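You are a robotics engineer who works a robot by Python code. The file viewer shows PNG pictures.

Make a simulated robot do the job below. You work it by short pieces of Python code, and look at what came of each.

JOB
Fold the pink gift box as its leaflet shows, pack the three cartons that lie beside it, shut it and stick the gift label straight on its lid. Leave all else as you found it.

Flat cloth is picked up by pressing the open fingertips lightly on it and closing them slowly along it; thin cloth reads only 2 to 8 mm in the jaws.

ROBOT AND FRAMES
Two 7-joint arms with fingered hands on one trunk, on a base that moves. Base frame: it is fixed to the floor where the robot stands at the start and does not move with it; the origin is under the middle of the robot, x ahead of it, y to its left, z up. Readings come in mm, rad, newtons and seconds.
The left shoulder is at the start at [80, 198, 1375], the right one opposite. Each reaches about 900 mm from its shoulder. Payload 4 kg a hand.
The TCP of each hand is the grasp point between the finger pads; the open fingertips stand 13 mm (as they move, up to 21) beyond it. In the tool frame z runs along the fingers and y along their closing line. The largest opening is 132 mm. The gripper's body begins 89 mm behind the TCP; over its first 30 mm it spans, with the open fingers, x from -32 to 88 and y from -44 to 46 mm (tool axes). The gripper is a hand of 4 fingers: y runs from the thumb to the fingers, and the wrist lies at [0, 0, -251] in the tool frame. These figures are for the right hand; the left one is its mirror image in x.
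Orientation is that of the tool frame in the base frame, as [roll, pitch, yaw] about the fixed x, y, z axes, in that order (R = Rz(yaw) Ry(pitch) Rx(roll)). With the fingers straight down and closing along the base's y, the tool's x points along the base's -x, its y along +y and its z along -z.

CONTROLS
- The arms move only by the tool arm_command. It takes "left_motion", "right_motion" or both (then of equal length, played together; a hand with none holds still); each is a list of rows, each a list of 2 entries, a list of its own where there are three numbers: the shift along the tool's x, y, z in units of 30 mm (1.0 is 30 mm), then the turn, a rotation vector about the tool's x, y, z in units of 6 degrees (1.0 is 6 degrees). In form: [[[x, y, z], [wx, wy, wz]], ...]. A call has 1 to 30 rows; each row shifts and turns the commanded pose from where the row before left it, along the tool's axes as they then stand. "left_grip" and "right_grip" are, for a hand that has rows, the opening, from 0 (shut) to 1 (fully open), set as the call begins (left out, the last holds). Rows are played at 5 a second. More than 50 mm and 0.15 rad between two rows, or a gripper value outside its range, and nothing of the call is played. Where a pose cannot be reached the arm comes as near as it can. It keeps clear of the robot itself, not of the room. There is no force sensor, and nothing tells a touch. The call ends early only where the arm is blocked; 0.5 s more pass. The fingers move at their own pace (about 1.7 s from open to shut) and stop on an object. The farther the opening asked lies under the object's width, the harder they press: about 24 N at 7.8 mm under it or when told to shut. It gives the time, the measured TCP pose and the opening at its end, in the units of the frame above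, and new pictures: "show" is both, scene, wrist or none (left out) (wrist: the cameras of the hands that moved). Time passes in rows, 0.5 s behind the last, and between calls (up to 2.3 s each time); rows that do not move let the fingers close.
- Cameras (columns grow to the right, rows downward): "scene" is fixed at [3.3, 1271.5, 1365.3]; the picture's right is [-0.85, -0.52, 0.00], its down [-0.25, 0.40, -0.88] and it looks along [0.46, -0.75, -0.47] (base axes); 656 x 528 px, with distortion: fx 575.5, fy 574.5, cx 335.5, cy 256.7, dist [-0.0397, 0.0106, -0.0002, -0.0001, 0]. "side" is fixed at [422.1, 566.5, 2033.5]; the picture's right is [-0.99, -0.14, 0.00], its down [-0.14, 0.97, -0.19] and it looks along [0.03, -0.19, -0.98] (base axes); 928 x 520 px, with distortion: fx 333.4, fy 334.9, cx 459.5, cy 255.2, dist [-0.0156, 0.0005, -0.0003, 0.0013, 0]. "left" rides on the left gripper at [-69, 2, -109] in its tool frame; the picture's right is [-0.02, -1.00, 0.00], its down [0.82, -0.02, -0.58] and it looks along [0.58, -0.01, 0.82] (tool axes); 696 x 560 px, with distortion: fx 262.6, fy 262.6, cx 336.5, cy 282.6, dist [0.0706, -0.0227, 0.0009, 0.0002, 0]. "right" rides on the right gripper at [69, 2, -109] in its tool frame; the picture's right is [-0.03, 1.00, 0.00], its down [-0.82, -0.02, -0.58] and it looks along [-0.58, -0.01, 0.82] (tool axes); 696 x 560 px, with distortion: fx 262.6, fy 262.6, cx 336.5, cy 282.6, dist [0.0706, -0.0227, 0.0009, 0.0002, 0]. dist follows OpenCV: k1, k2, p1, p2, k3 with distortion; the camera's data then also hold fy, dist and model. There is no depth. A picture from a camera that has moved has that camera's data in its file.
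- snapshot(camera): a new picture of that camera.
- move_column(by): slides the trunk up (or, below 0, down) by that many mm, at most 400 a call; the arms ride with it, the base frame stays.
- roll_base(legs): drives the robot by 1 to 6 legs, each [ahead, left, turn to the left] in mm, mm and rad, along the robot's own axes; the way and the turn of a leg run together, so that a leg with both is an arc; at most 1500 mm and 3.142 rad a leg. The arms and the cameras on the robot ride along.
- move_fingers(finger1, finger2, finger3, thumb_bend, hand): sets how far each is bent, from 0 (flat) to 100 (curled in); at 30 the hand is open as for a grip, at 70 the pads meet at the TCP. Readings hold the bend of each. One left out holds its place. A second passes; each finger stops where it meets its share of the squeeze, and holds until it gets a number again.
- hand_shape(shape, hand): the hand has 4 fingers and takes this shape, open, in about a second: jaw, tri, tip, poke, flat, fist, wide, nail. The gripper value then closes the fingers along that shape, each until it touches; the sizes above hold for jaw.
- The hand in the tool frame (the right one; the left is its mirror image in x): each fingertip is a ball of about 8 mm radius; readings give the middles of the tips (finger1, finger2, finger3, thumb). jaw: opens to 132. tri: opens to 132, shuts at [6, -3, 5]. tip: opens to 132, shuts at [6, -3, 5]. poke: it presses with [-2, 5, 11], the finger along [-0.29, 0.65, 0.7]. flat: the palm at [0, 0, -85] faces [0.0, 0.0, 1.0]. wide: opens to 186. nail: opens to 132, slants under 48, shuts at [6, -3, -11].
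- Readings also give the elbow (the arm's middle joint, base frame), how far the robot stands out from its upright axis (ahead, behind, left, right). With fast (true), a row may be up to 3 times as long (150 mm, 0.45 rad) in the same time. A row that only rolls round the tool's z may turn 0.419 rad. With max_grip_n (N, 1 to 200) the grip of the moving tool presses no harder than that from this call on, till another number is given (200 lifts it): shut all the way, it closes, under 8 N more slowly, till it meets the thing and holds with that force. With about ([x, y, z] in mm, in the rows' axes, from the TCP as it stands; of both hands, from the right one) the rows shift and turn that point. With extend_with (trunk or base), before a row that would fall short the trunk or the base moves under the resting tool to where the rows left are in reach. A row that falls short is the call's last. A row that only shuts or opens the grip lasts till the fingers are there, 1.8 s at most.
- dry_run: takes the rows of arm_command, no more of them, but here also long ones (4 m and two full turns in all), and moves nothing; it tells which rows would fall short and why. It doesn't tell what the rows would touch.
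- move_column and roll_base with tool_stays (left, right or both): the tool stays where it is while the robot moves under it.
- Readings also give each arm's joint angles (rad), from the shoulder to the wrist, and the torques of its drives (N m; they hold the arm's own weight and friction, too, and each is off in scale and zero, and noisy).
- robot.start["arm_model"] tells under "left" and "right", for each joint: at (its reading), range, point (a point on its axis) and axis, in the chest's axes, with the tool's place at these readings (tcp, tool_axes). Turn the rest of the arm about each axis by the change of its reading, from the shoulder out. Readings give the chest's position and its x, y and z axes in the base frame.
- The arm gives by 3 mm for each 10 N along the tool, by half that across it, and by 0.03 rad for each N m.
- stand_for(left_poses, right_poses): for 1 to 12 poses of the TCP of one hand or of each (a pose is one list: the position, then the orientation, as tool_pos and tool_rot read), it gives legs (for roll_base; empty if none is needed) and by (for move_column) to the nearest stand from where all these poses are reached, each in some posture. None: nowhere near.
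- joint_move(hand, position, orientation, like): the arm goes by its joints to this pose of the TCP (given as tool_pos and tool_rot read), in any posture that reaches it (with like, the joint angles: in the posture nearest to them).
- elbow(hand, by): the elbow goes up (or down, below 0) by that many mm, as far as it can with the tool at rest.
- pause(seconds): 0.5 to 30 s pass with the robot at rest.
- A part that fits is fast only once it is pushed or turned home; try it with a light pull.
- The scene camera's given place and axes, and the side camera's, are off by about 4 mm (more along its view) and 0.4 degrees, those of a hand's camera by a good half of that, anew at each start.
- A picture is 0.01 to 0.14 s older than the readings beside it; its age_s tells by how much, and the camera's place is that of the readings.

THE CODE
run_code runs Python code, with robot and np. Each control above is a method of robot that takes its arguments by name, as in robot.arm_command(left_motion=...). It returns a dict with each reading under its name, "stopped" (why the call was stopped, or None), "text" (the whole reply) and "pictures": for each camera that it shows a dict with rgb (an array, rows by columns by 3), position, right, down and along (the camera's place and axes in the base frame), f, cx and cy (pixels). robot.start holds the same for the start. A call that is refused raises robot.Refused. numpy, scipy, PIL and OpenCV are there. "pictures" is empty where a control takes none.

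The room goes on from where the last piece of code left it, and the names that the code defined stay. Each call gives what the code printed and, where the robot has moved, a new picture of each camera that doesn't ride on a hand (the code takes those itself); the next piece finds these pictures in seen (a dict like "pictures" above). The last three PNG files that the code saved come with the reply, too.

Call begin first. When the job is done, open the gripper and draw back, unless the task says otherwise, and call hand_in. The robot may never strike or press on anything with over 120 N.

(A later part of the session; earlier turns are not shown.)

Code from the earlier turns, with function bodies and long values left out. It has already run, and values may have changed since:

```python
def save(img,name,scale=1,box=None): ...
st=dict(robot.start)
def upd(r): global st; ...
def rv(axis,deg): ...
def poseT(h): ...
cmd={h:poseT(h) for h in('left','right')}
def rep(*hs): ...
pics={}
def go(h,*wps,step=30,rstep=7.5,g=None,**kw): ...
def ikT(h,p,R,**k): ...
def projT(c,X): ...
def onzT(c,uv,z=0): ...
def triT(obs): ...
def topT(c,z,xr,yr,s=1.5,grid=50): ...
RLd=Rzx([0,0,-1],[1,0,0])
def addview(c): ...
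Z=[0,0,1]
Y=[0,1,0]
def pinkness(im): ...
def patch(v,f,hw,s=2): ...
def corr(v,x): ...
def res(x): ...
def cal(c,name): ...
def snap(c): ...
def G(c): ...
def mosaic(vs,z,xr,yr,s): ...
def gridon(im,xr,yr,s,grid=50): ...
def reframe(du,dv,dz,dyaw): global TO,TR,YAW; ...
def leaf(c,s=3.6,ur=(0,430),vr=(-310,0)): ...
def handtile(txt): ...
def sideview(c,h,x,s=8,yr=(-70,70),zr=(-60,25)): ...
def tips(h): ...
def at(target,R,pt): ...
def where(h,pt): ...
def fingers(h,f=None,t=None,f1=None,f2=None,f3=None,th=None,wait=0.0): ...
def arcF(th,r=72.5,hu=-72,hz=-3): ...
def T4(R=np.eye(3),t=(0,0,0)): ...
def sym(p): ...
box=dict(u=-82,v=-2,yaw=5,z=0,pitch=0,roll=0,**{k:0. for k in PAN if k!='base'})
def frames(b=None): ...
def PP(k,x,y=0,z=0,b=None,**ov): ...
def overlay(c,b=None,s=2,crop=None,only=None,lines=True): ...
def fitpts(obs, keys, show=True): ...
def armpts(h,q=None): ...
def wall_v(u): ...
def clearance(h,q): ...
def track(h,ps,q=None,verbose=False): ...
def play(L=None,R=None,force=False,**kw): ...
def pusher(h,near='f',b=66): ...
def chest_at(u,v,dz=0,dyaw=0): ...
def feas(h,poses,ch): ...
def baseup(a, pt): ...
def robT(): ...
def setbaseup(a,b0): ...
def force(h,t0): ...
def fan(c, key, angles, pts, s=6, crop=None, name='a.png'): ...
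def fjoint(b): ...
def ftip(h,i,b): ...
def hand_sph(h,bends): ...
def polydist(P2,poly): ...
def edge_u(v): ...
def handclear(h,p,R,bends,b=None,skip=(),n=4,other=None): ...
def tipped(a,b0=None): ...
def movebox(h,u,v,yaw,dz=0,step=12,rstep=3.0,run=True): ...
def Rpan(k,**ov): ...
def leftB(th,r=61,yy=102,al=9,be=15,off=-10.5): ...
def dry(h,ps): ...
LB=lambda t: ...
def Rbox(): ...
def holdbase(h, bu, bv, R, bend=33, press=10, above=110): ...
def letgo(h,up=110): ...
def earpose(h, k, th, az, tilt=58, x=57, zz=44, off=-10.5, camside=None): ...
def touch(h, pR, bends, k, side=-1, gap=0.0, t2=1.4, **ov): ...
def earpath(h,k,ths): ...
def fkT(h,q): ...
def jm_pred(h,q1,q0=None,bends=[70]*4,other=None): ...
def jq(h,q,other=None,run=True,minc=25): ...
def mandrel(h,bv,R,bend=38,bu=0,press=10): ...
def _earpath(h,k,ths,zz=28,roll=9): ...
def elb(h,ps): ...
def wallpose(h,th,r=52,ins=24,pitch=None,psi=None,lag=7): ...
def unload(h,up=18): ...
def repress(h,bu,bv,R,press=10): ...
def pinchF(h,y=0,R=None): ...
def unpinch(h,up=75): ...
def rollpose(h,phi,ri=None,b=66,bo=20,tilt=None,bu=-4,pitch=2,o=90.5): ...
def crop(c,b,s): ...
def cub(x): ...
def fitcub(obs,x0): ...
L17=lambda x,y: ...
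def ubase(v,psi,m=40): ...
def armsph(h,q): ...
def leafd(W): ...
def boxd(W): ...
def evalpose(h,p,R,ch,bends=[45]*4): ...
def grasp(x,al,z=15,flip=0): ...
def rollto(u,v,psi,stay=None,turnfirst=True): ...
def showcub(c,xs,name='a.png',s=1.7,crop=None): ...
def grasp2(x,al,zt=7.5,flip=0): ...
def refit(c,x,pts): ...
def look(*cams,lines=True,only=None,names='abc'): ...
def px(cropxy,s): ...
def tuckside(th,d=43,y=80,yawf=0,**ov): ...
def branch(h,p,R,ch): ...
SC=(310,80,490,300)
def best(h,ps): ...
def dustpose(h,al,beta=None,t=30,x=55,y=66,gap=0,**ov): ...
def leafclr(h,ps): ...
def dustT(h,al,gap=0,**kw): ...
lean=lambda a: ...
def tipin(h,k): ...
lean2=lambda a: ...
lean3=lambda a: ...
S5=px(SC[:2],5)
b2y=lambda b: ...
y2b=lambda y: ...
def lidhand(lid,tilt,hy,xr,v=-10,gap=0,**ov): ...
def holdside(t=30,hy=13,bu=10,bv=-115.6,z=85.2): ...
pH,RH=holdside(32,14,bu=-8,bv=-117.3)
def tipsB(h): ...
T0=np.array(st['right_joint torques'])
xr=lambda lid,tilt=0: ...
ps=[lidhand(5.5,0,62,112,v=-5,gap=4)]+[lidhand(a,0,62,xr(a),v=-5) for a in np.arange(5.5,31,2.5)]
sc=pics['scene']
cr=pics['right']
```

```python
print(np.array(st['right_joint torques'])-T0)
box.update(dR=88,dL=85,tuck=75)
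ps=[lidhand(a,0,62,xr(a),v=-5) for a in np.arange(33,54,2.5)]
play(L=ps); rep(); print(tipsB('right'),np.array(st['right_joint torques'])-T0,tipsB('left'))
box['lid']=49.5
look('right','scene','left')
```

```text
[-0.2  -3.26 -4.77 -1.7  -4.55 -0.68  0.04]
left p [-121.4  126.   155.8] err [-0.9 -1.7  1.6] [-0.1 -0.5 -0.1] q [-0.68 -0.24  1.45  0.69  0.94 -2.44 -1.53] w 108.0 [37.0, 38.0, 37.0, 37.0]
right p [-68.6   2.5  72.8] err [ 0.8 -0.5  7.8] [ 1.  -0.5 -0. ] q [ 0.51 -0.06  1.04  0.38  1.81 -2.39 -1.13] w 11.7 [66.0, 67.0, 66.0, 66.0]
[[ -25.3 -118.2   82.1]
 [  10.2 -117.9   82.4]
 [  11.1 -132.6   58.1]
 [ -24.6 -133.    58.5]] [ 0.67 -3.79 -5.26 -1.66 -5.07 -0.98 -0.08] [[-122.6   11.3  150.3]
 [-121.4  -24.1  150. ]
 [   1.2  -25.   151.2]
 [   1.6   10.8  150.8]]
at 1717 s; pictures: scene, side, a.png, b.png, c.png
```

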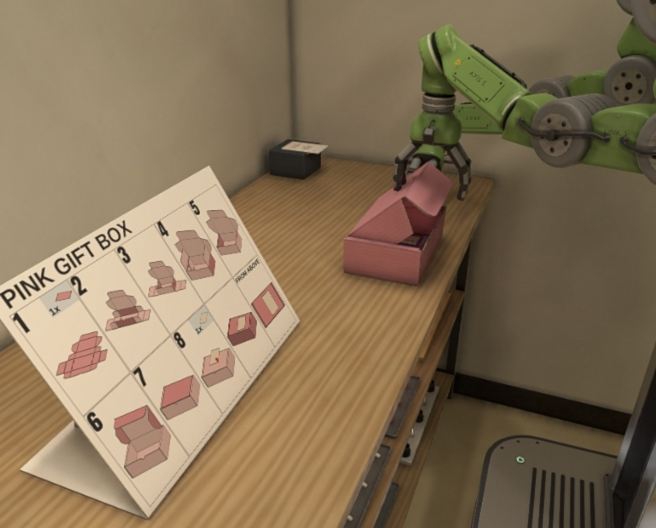

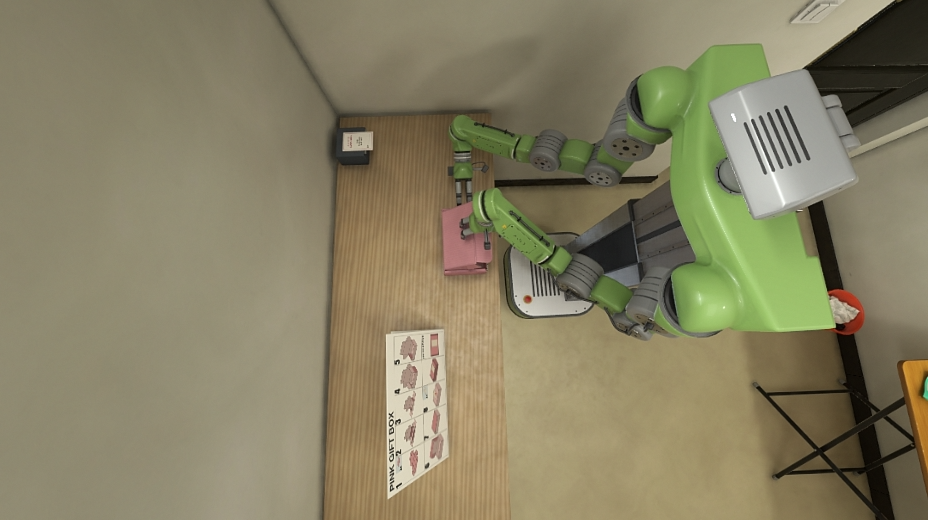

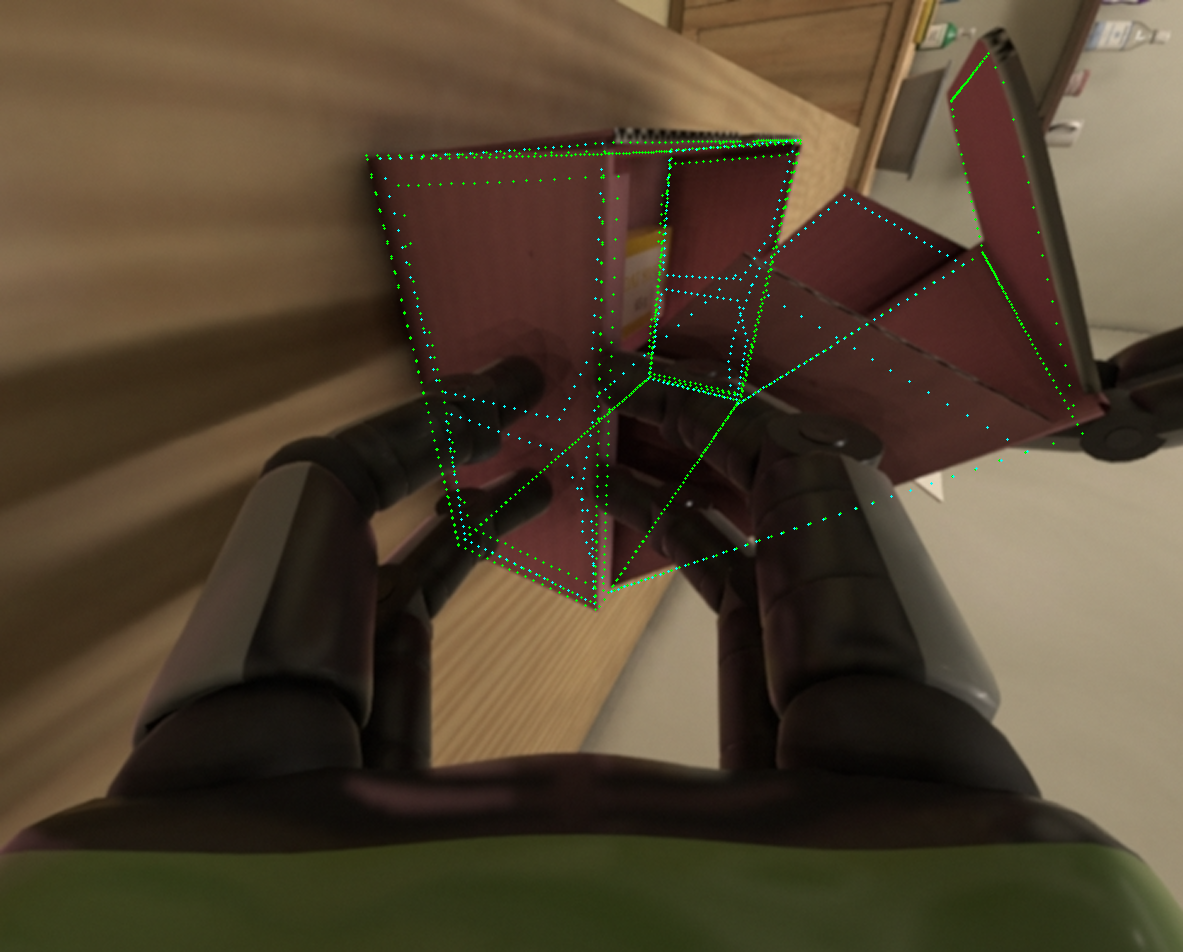

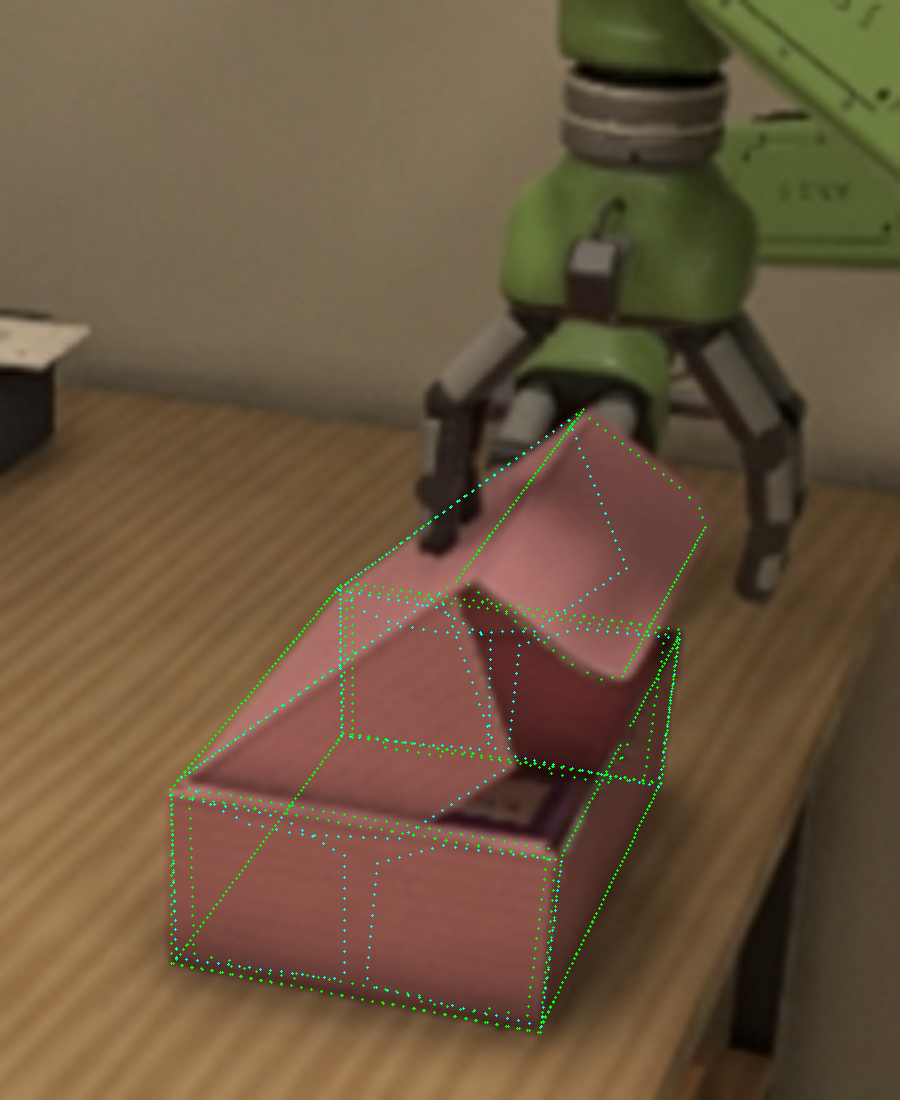

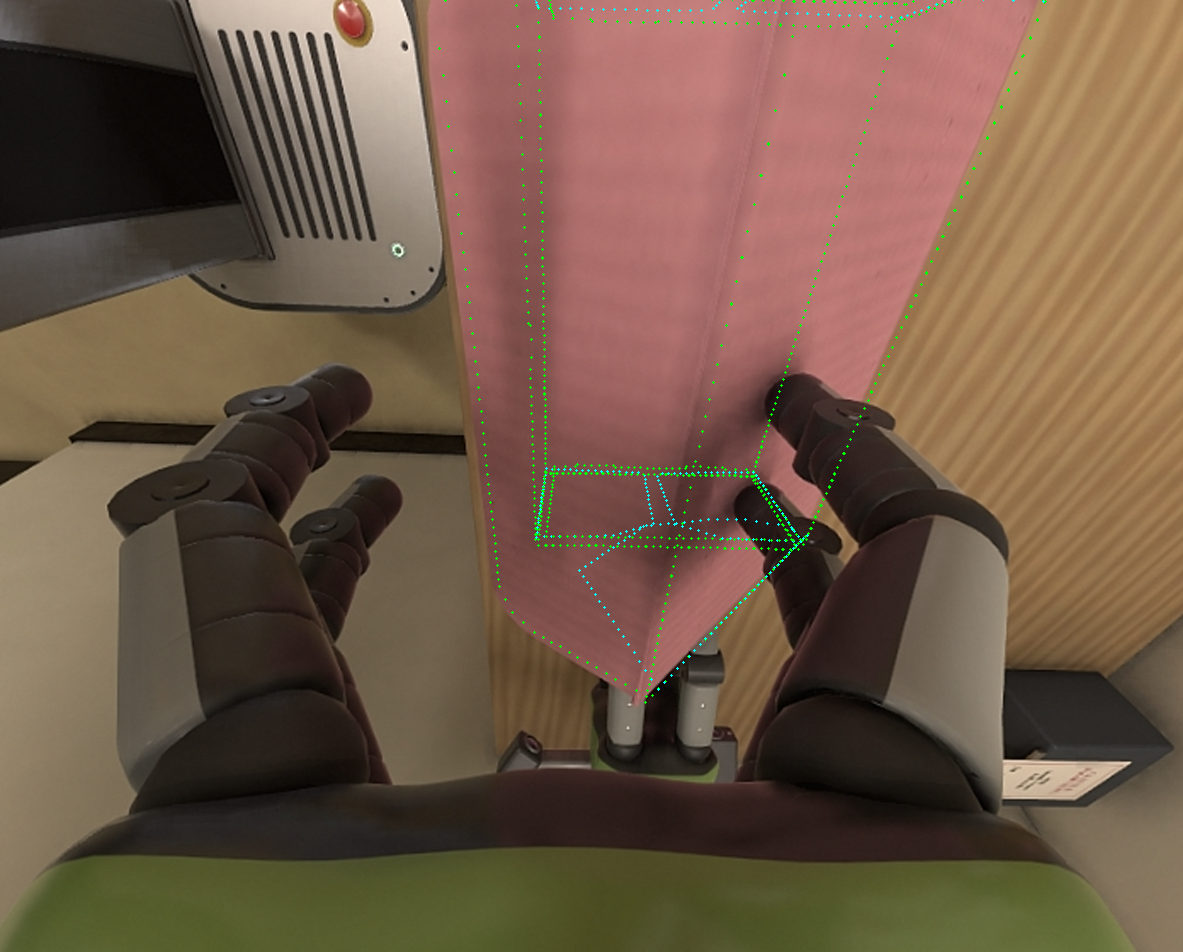

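```python
sc=pics['scene']; cr=pics['right']; cl=pics['left']
print(triT([(sc,S5(470,584)),(cr,L17(984,243))]), triT([(cl,L17(641,703)),(cr,L17(1103,405))]))
fitpts([(sc,'tuck',(0,100),S5(470,585)),(sc,'dL',(67,-115),S5(517,762)),(cr,'dR',(67,115),L17(742,255)),(cr,'dL',(67,-115),L17(846,188)),(cr,'tuck',(70,82),L17(950,100)),(cr,'tuck',(0,-100),L17(1100,407)),(cl,'tuck',(0,-100),L17(641,701))],['B','lid','dL','dR','tuck'])
print(PP('tuck',0,100),PP('tuck',0,-100),PP('lid',0,0))
p,R=poseT('left'); M=frames()['lid']; print(((np.array(st['left_fingertips'])@R.T+p-M[:3,3])@M[:3,:3]).round(1))
save(overlay(cr,s=1.7),'a.png'); save(overlay(sc,s=5,crop=SC),'b.png'); save(overlay(cl,s=1.7),'c.png')
```

```text
(array([-93.16, 233.72, 172.26]), array([0.1, 0.1])) (array([-92.73,  35.95, 177.38]), array([0.8, 0.8]))
{'B': 91.1, 'lid': 45.1, 'dL': 92.2, 'dR': 85.7, 'tuck': 78.7} [-0.3 -2.   0.8 -0.7  1.   0.9  1.3 -1.1 -1.4 -2.2 -1.1  1.5 -2.3 -0.7]
[-92.19 232.57 175.18] [-93.24  32.57 175.18] [ 12.1  132.02  74.99]
[[193.3  11.3  80.5]
 [192.2 -24.1  80. ]
 [104.5 -25.   -5.6]
 [103.8  10.8  -5.6]]
at 1717 s; pictures: a.png, b.png, c.png
```

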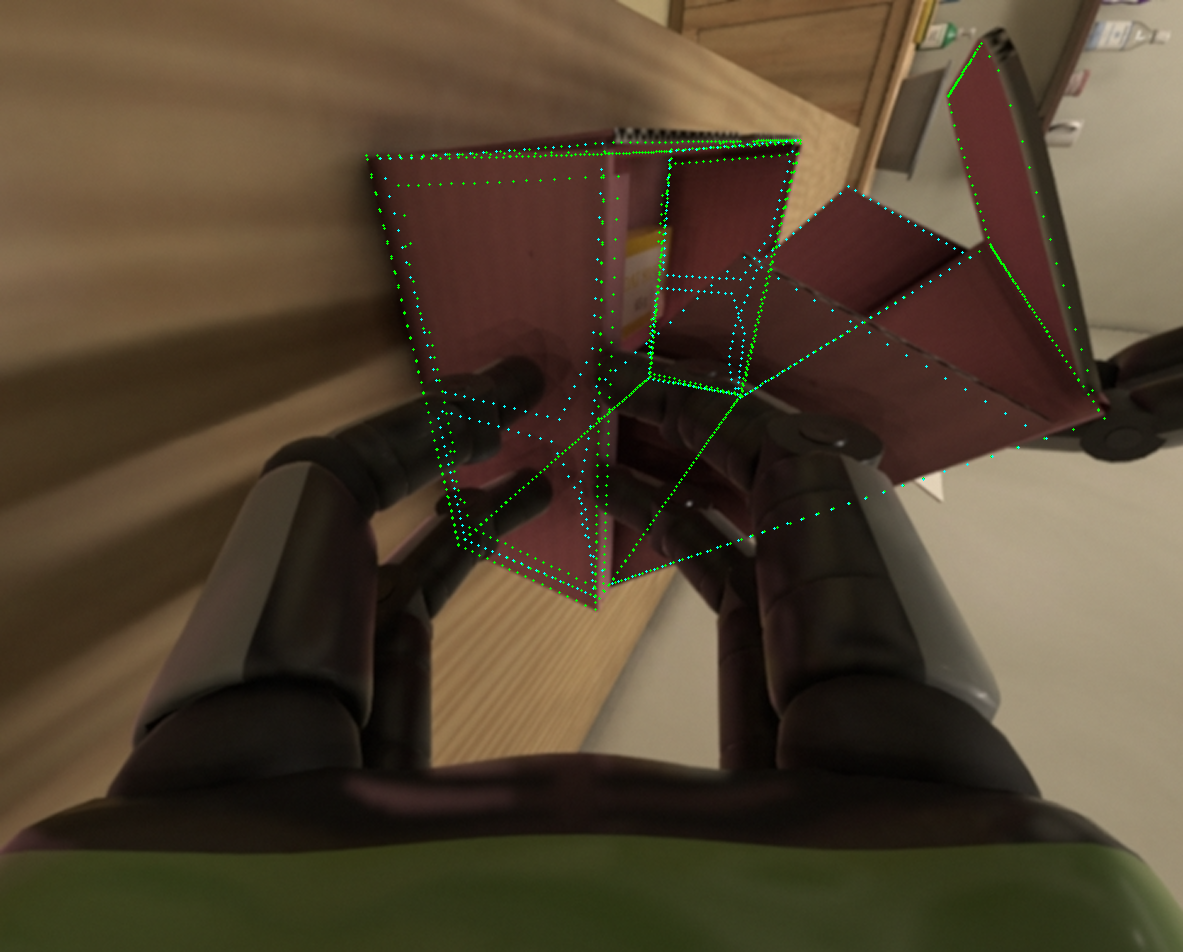

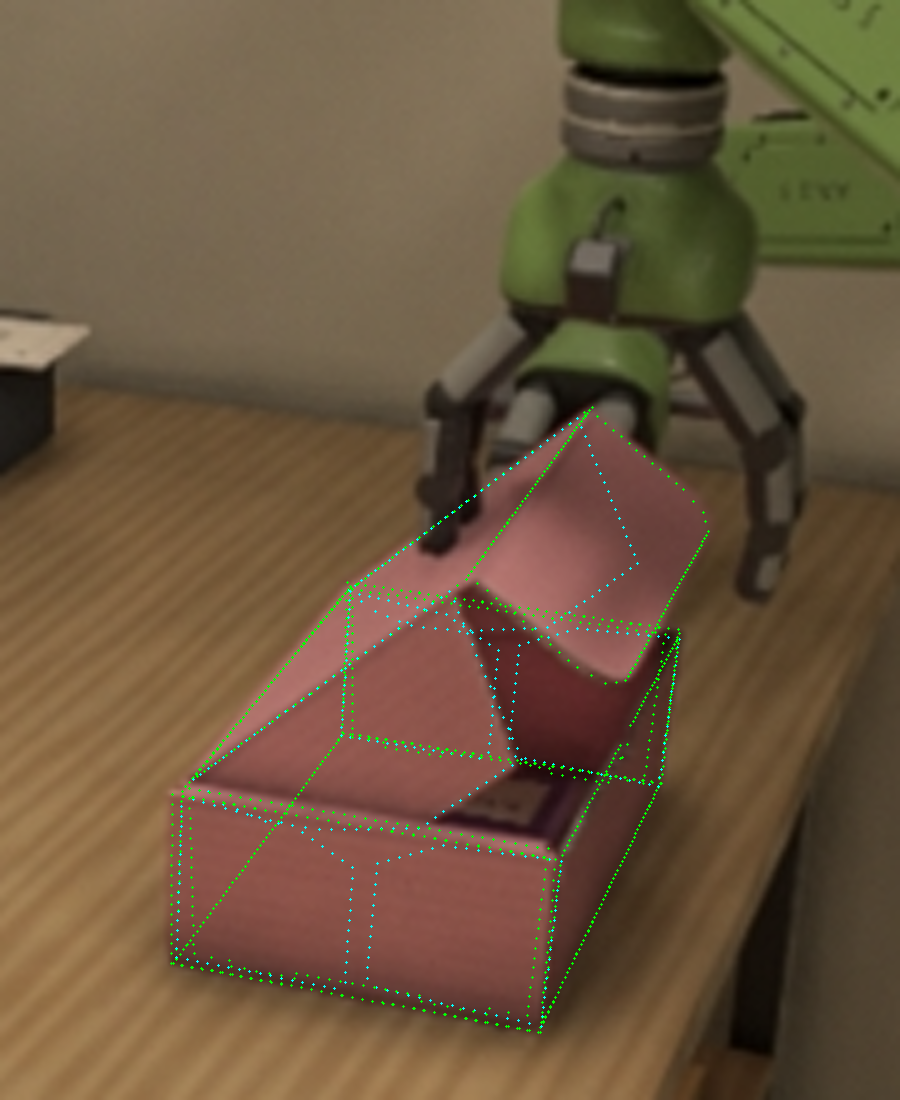

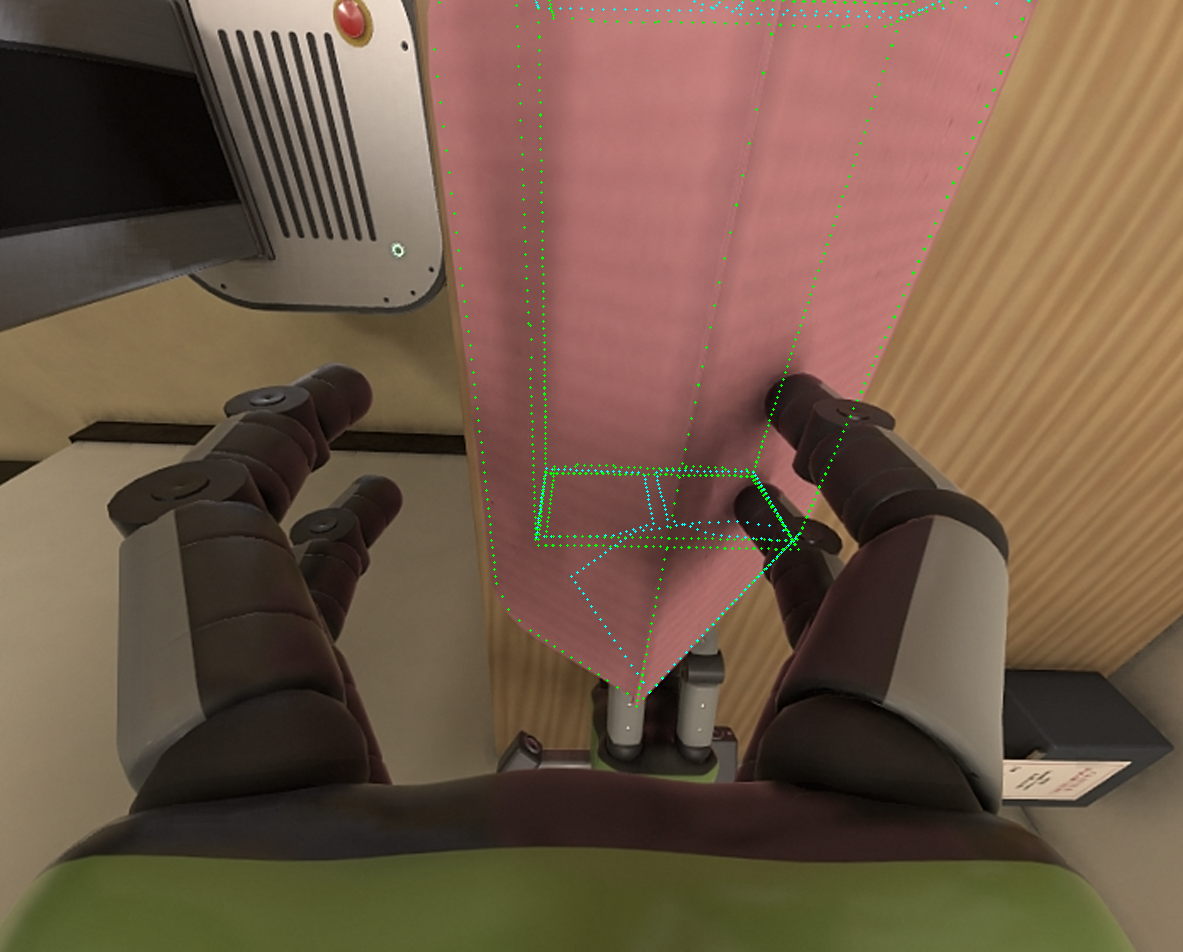

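```python
box.update(tuck=77,dL=89,dR=89)
def wedge(lid,th,xr,d,offr=4.6,offf=6.0,v=-5):
    a=PP('lid',xr,v,-offr,lid=lid); b=PP('tuck',d,v,-offf,lid=lid,tuck=th)
    e=Rbox().T@(b-a); tilt=np.degrees(np.arctan2(-e[2],-e[0])); hy=np.linalg.norm(e)/2
    return ((a+b)/2-(Rbox()@rv(Y,-tilt)@rv(Z,-90)@RLd)@[0,0,5],Rbox()@rv(Y,-tilt)@rv(Z,-90)@RLd),hy,tilt
def rearon(lid,xr,tilt,hy,offr=4.6,v=-5):
    R=Rbox()@rv(Y,-tilt)@rv(Z,-90)@RLd
    return at(PP('lid',xr,v,-offr,lid=lid),R,[0,-hy,5])
p,R=cmd['left']; M=frames()['lid']; print('cmd rear',((p+R@[0,-62,5]-M[:3,3])@M[:3,:3]).round(1))
for th in (77,90,100,108): print(th,wedge(45.1,th,104,49)[1:])
def tipsP(h,k):
    p,R=poseT(h); M=frames()[k]; return ((np.array(st[h+'_fingertips'])@R.T+p-M[:3,3])@M[:3,:3]).round(1)
for hy in (58,54,50,46,43):
    tilt=-3*(62-hy)/19
    play(L=[rearon(45.1,104,tilt,hy)],lg=2*(hy-8)/132); print(hy,st['left_bend'],tipsP('left','lid')[2:].tolist(),tipsP('left','tuck')[:2].tolist())
look('right','scene','left')
```

```text
cmd rear [102.3  -5.   -4.9]
77 (np.float64(38.56563280705178), np.float64(-2.3678433056543975))
90 (np.float64(35.64393356519453), np.float64(4.999008118243543))
100 (np.float64(33.08890958871794), np.float64(10.776859625462288))
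108 (np.float64(30.86763490394928), np.float64(15.49575474077221))
58 [44.0, 44.0, 41.0, 39.0] [[104.5, -24.0, -4.4], [105.1, 11.8, -3.7]] [[74.1, 11.6, -19.9], [76.0, -25.1, -21.0]]
54 [46.0, 45.0, 43.0, 45.0] [[104.9, -24.7, -3.1], [104.5, 11.9, -3.4]] [[71.5, 12.1, -18.8], [72.5, -24.4, -17.3]]
50 [51.0, 49.0, 47.0, 47.0] [[106.8, -22.5, -2.0], [108.3, 13.8, -1.7]] [[58.8, 13.7, -12.5], [60.5, -23.1, -12.4]]
46 [50.0, 48.0, 46.0, 47.0] [[102.3, -24.0, -6.4], [104.2, 12.6, -6.3]] [[56.8, 12.4, -12.6], [59.4, -23.6, -13.2]]
43 [54.0, 52.0, 49.0, 49.0] [[102.9, -24.0, -4.1], [103.4, 11.8, -4.7]] [[48.8, 11.7, -6.4], [51.1, -24.4, -8.0]]
at 1722 s; pictures: scene, side, a.png, b.png, c.png
```

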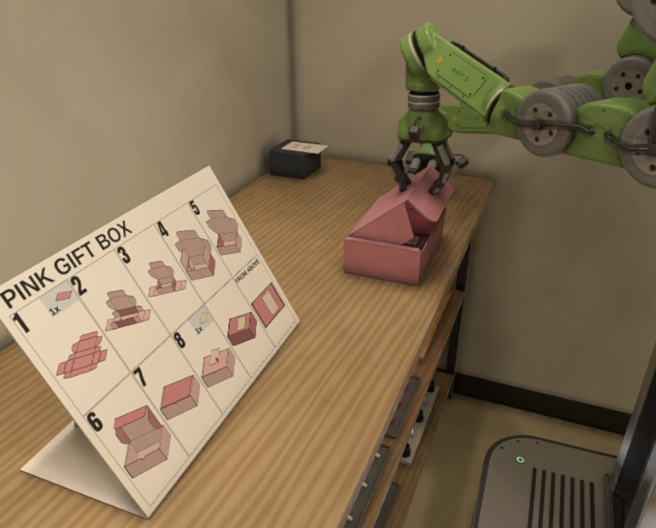

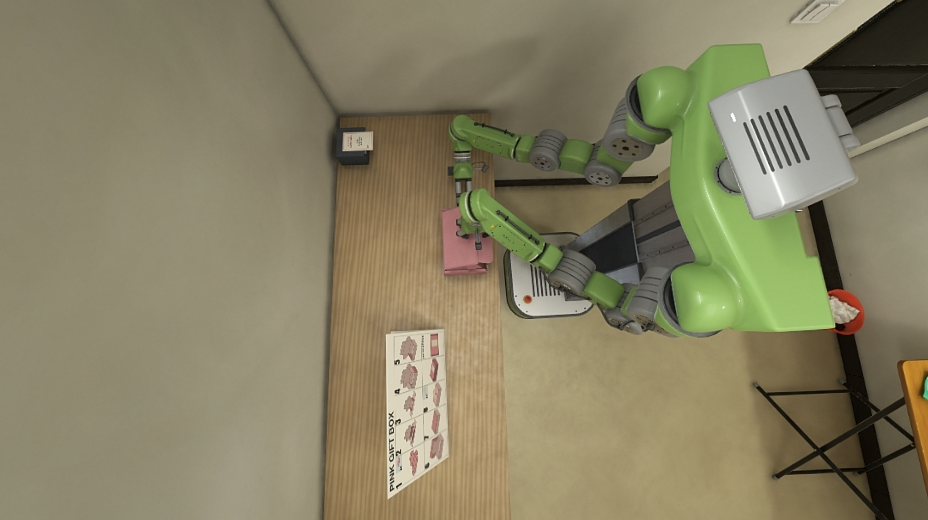

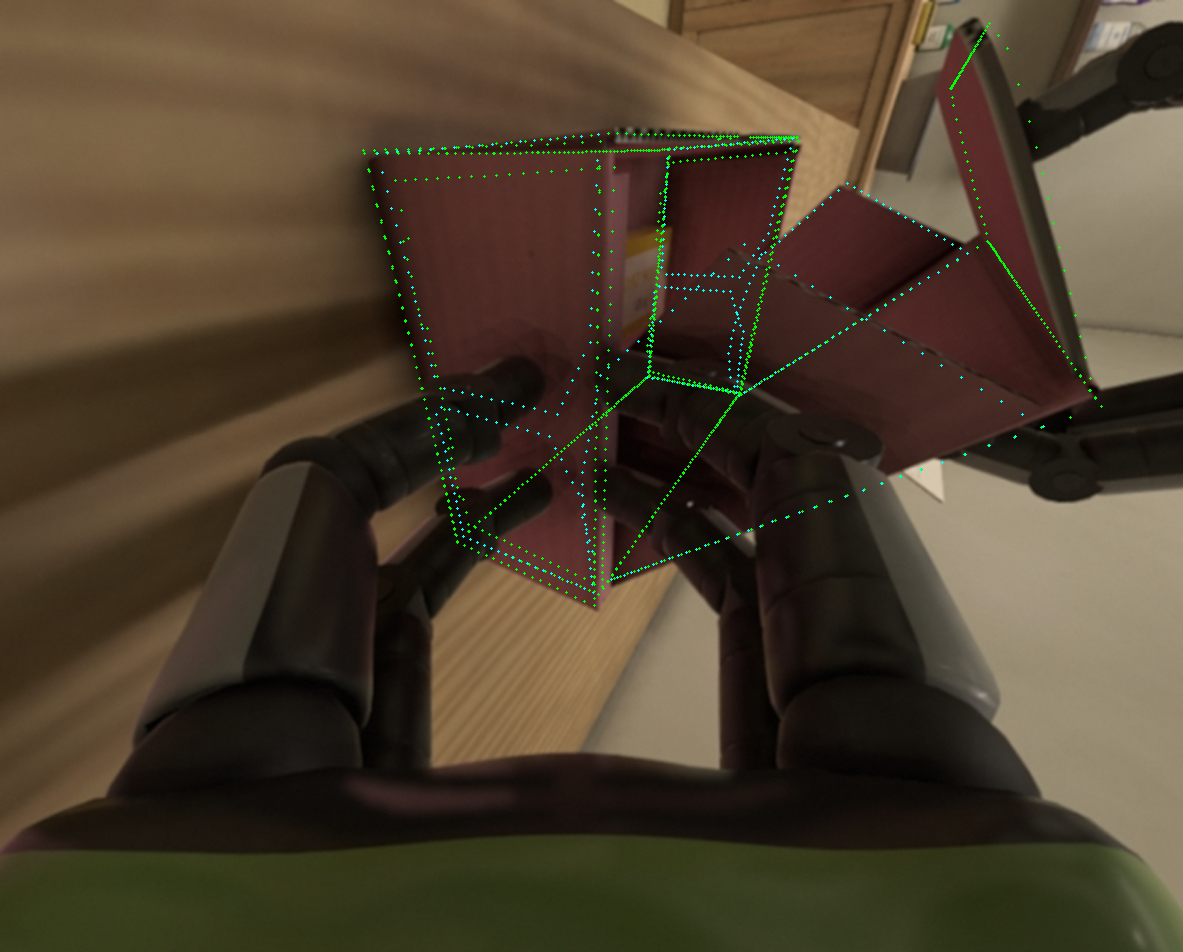

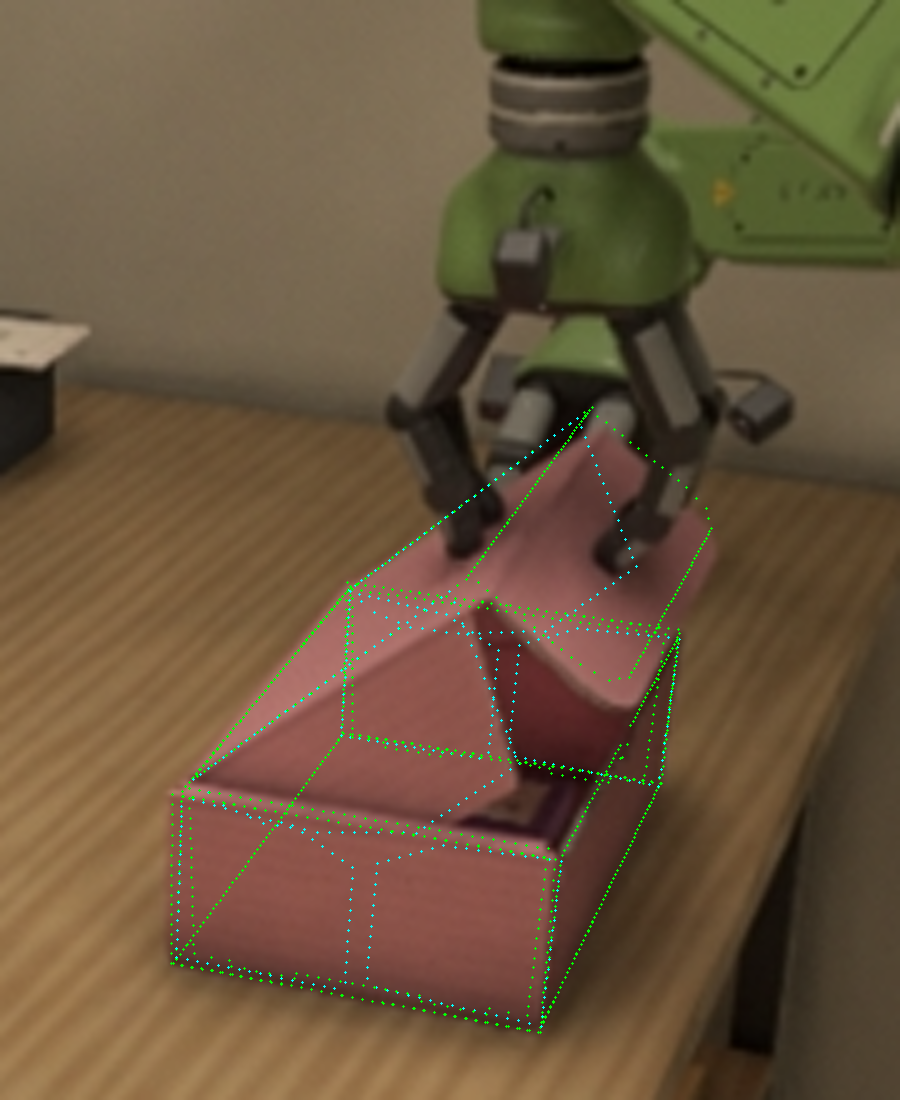

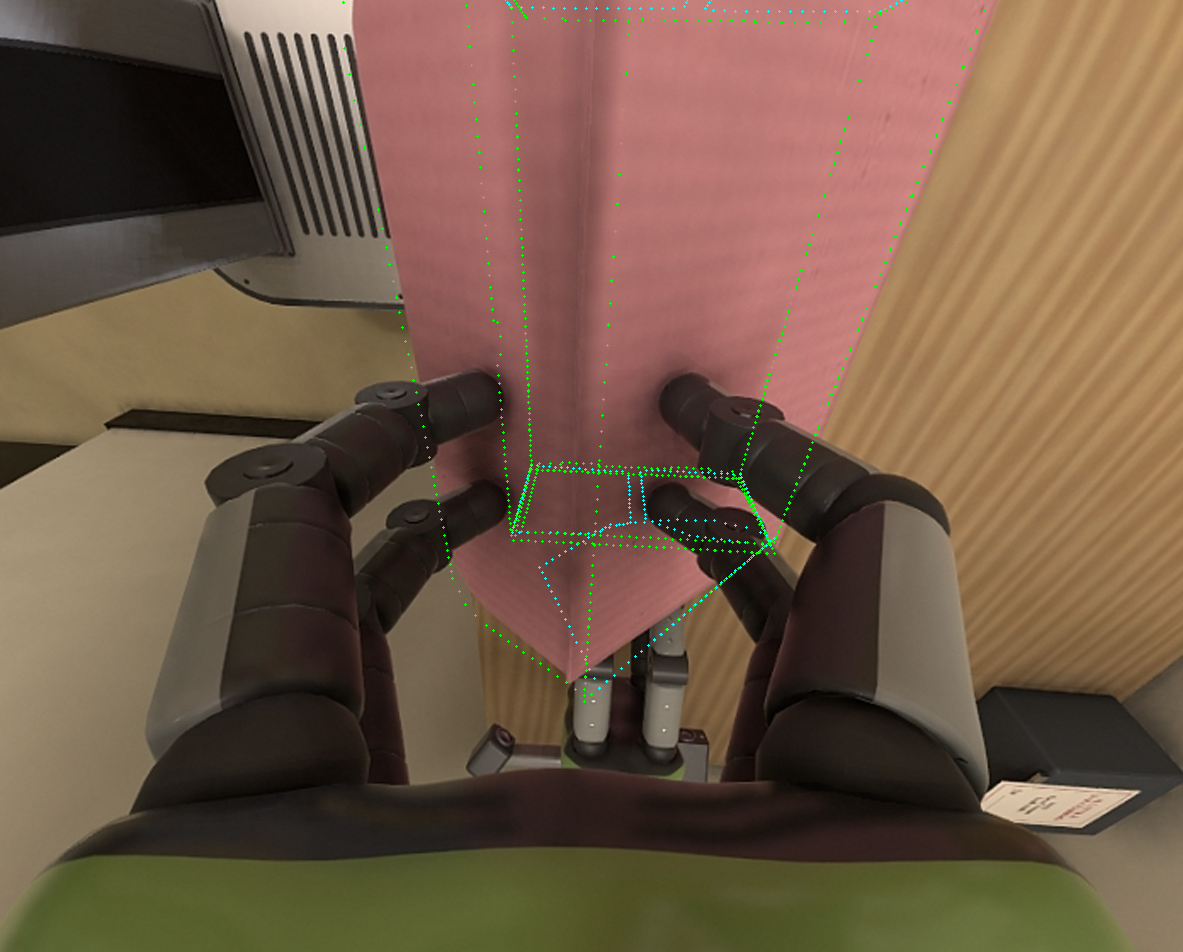

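```python
upd(robot.pause(seconds=0.5)); rep('left'); print(st['left_fingertips'])
upd(robot.pause(seconds=0.5)); rep('left'); print(st['left_fingertips'])
look('right','scene','left')
```

```text
left p [-102.7  126.5  157.2] err [-0.2 -1.1 -0.3] [-0.2 -0.3 -0. ] q [-0.64 -0.1   1.4   0.58  0.99 -2.46 -1.55] w 47.7 [59.0, 57.0, 54.0, 55.0]
[[-18.1, 26.5, 5.3], [17.7, 29.1, 5.8], [18.2, -34.0, 5.0], [-18.0, -33.1, 5.7]]
left p [-102.7  126.5  157.3] err [-0.2 -1.1 -0.2] [-0.2 -0.3 -0. ] q [-0.64 -0.1   1.4   0.58  0.99 -2.46 -1.55] w 48.5 [58.0, 57.0, 54.0, 55.0]
[[-18.8, 28.0, 5.6], [17.8, 30.7, 5.1], [18.0, -34.8, 5.4], [-18.0, -33.1, 5.7]]
at 1723 s; pictures: scene, side, a.png, b.png, c.png
```

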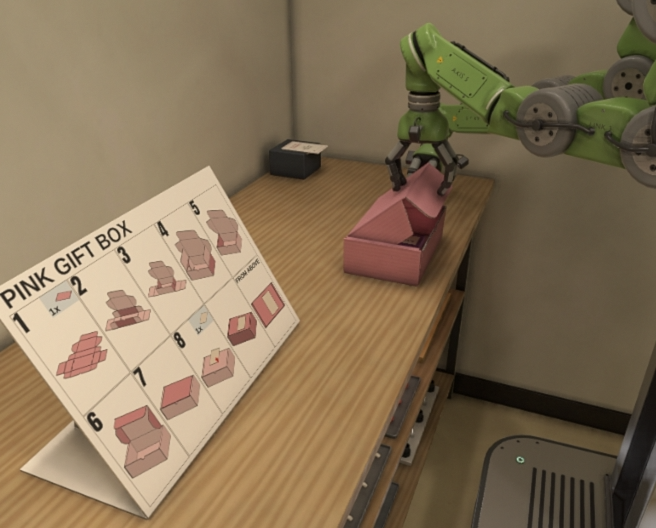

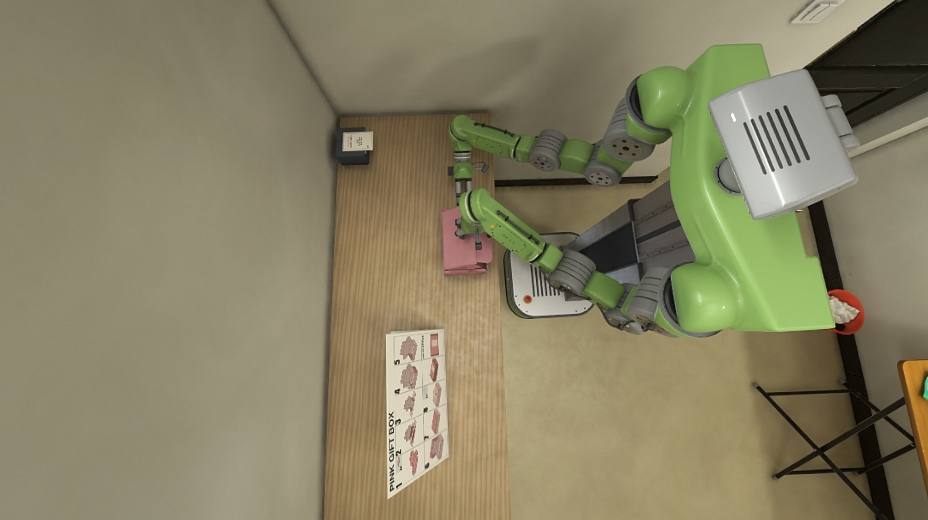

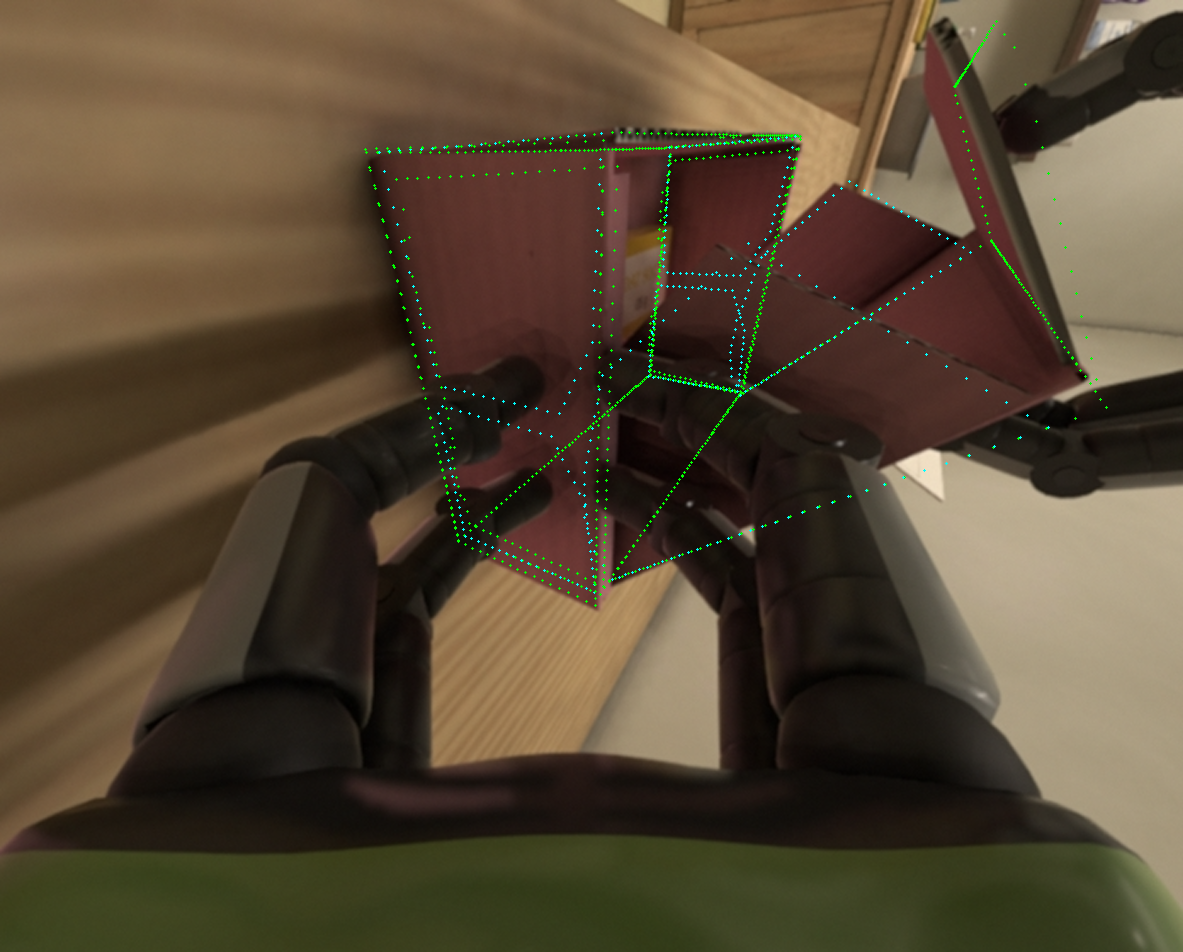

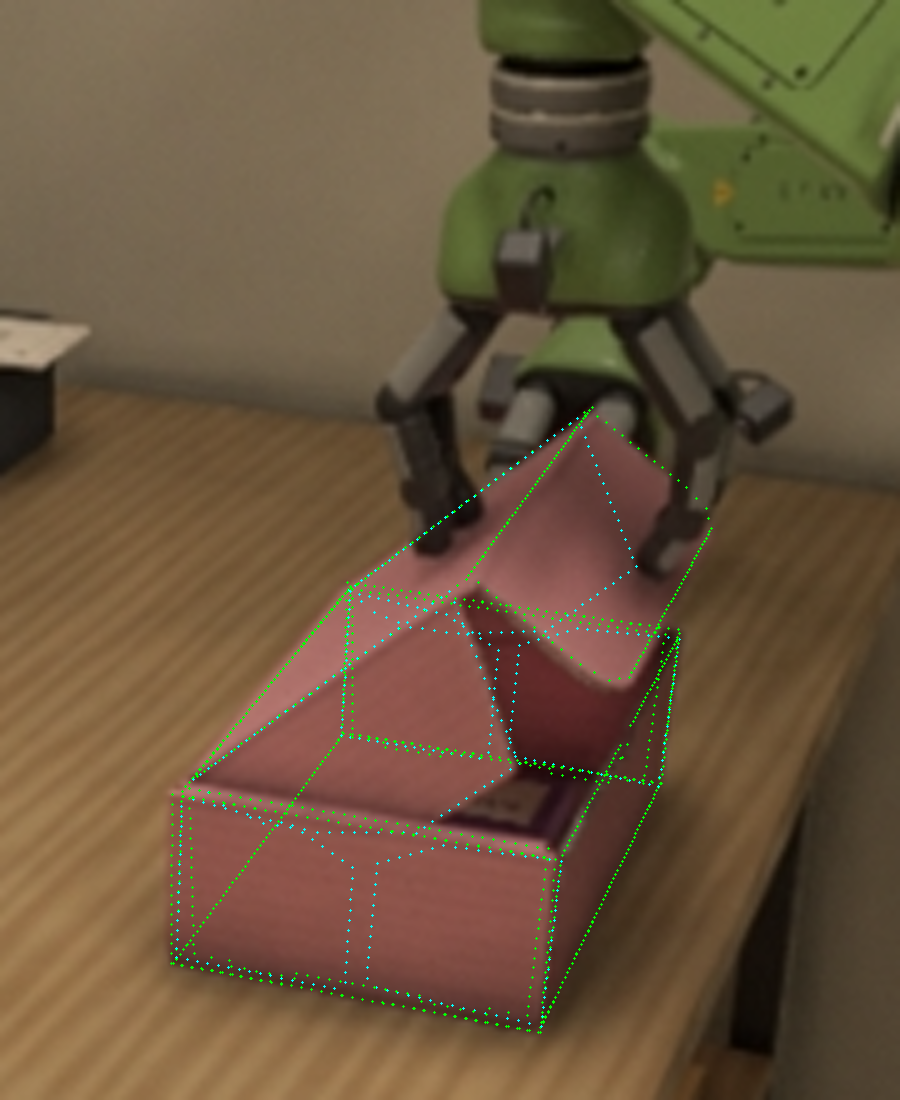

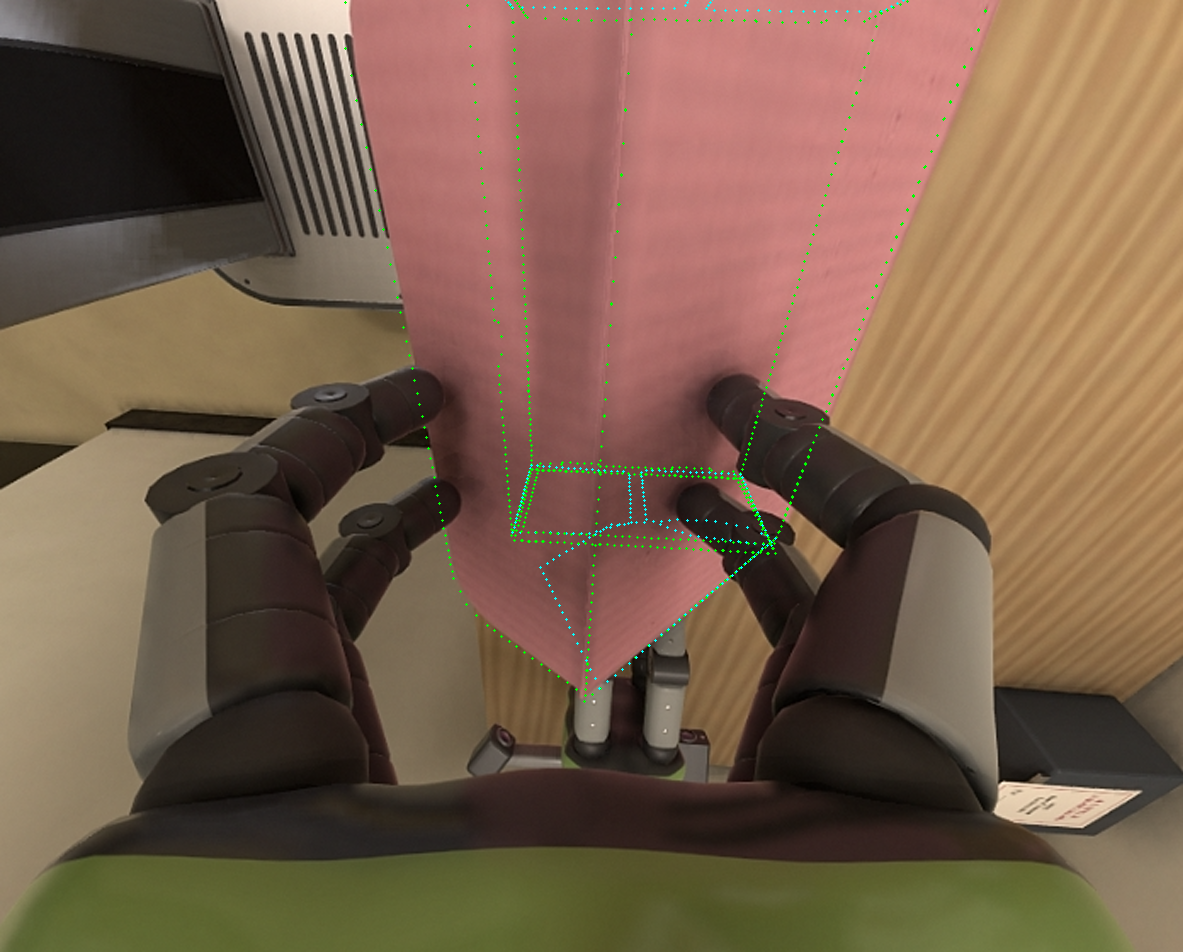

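```python
fingers('left',46,48)
for i in range(4):
    upd(robot.pause(seconds=0.5)); print(st['left_bend'],st['left_fingertips'])
look('right','scene','left')
```

```text
[46.0, 46.0, 48.0, 49.0] [[-18.6, 47.3, 5.4], [18.5, 47.3, 5.3], [17.9, -44.3, 6.2], [-18.4, -44.4, 5.7]]
[46.0, 46.0, 47.0, 48.0] [[-18.6, 47.3, 5.4], [18.5, 47.3, 5.3], [17.6, -44.8, 4.8], [-18.2, -44.7, 5.1]]
[46.0, 46.0, 48.0, 49.0] [[-18.6, 47.3, 5.4], [18.5, 47.3, 5.3], [18.2, -43.7, 5.0], [-18.0, -43.0, 4.9]]
[46.0, 46.0, 48.0, 46.0] [[-18.6, 47.3, 5.4], [18.5, 47.3, 5.3], [18.1, -45.9, 5.1], [-17.9, -44.4, 5.1]]
at 1727 s; pictures: scene, side, a.png, b.png, c.png
```

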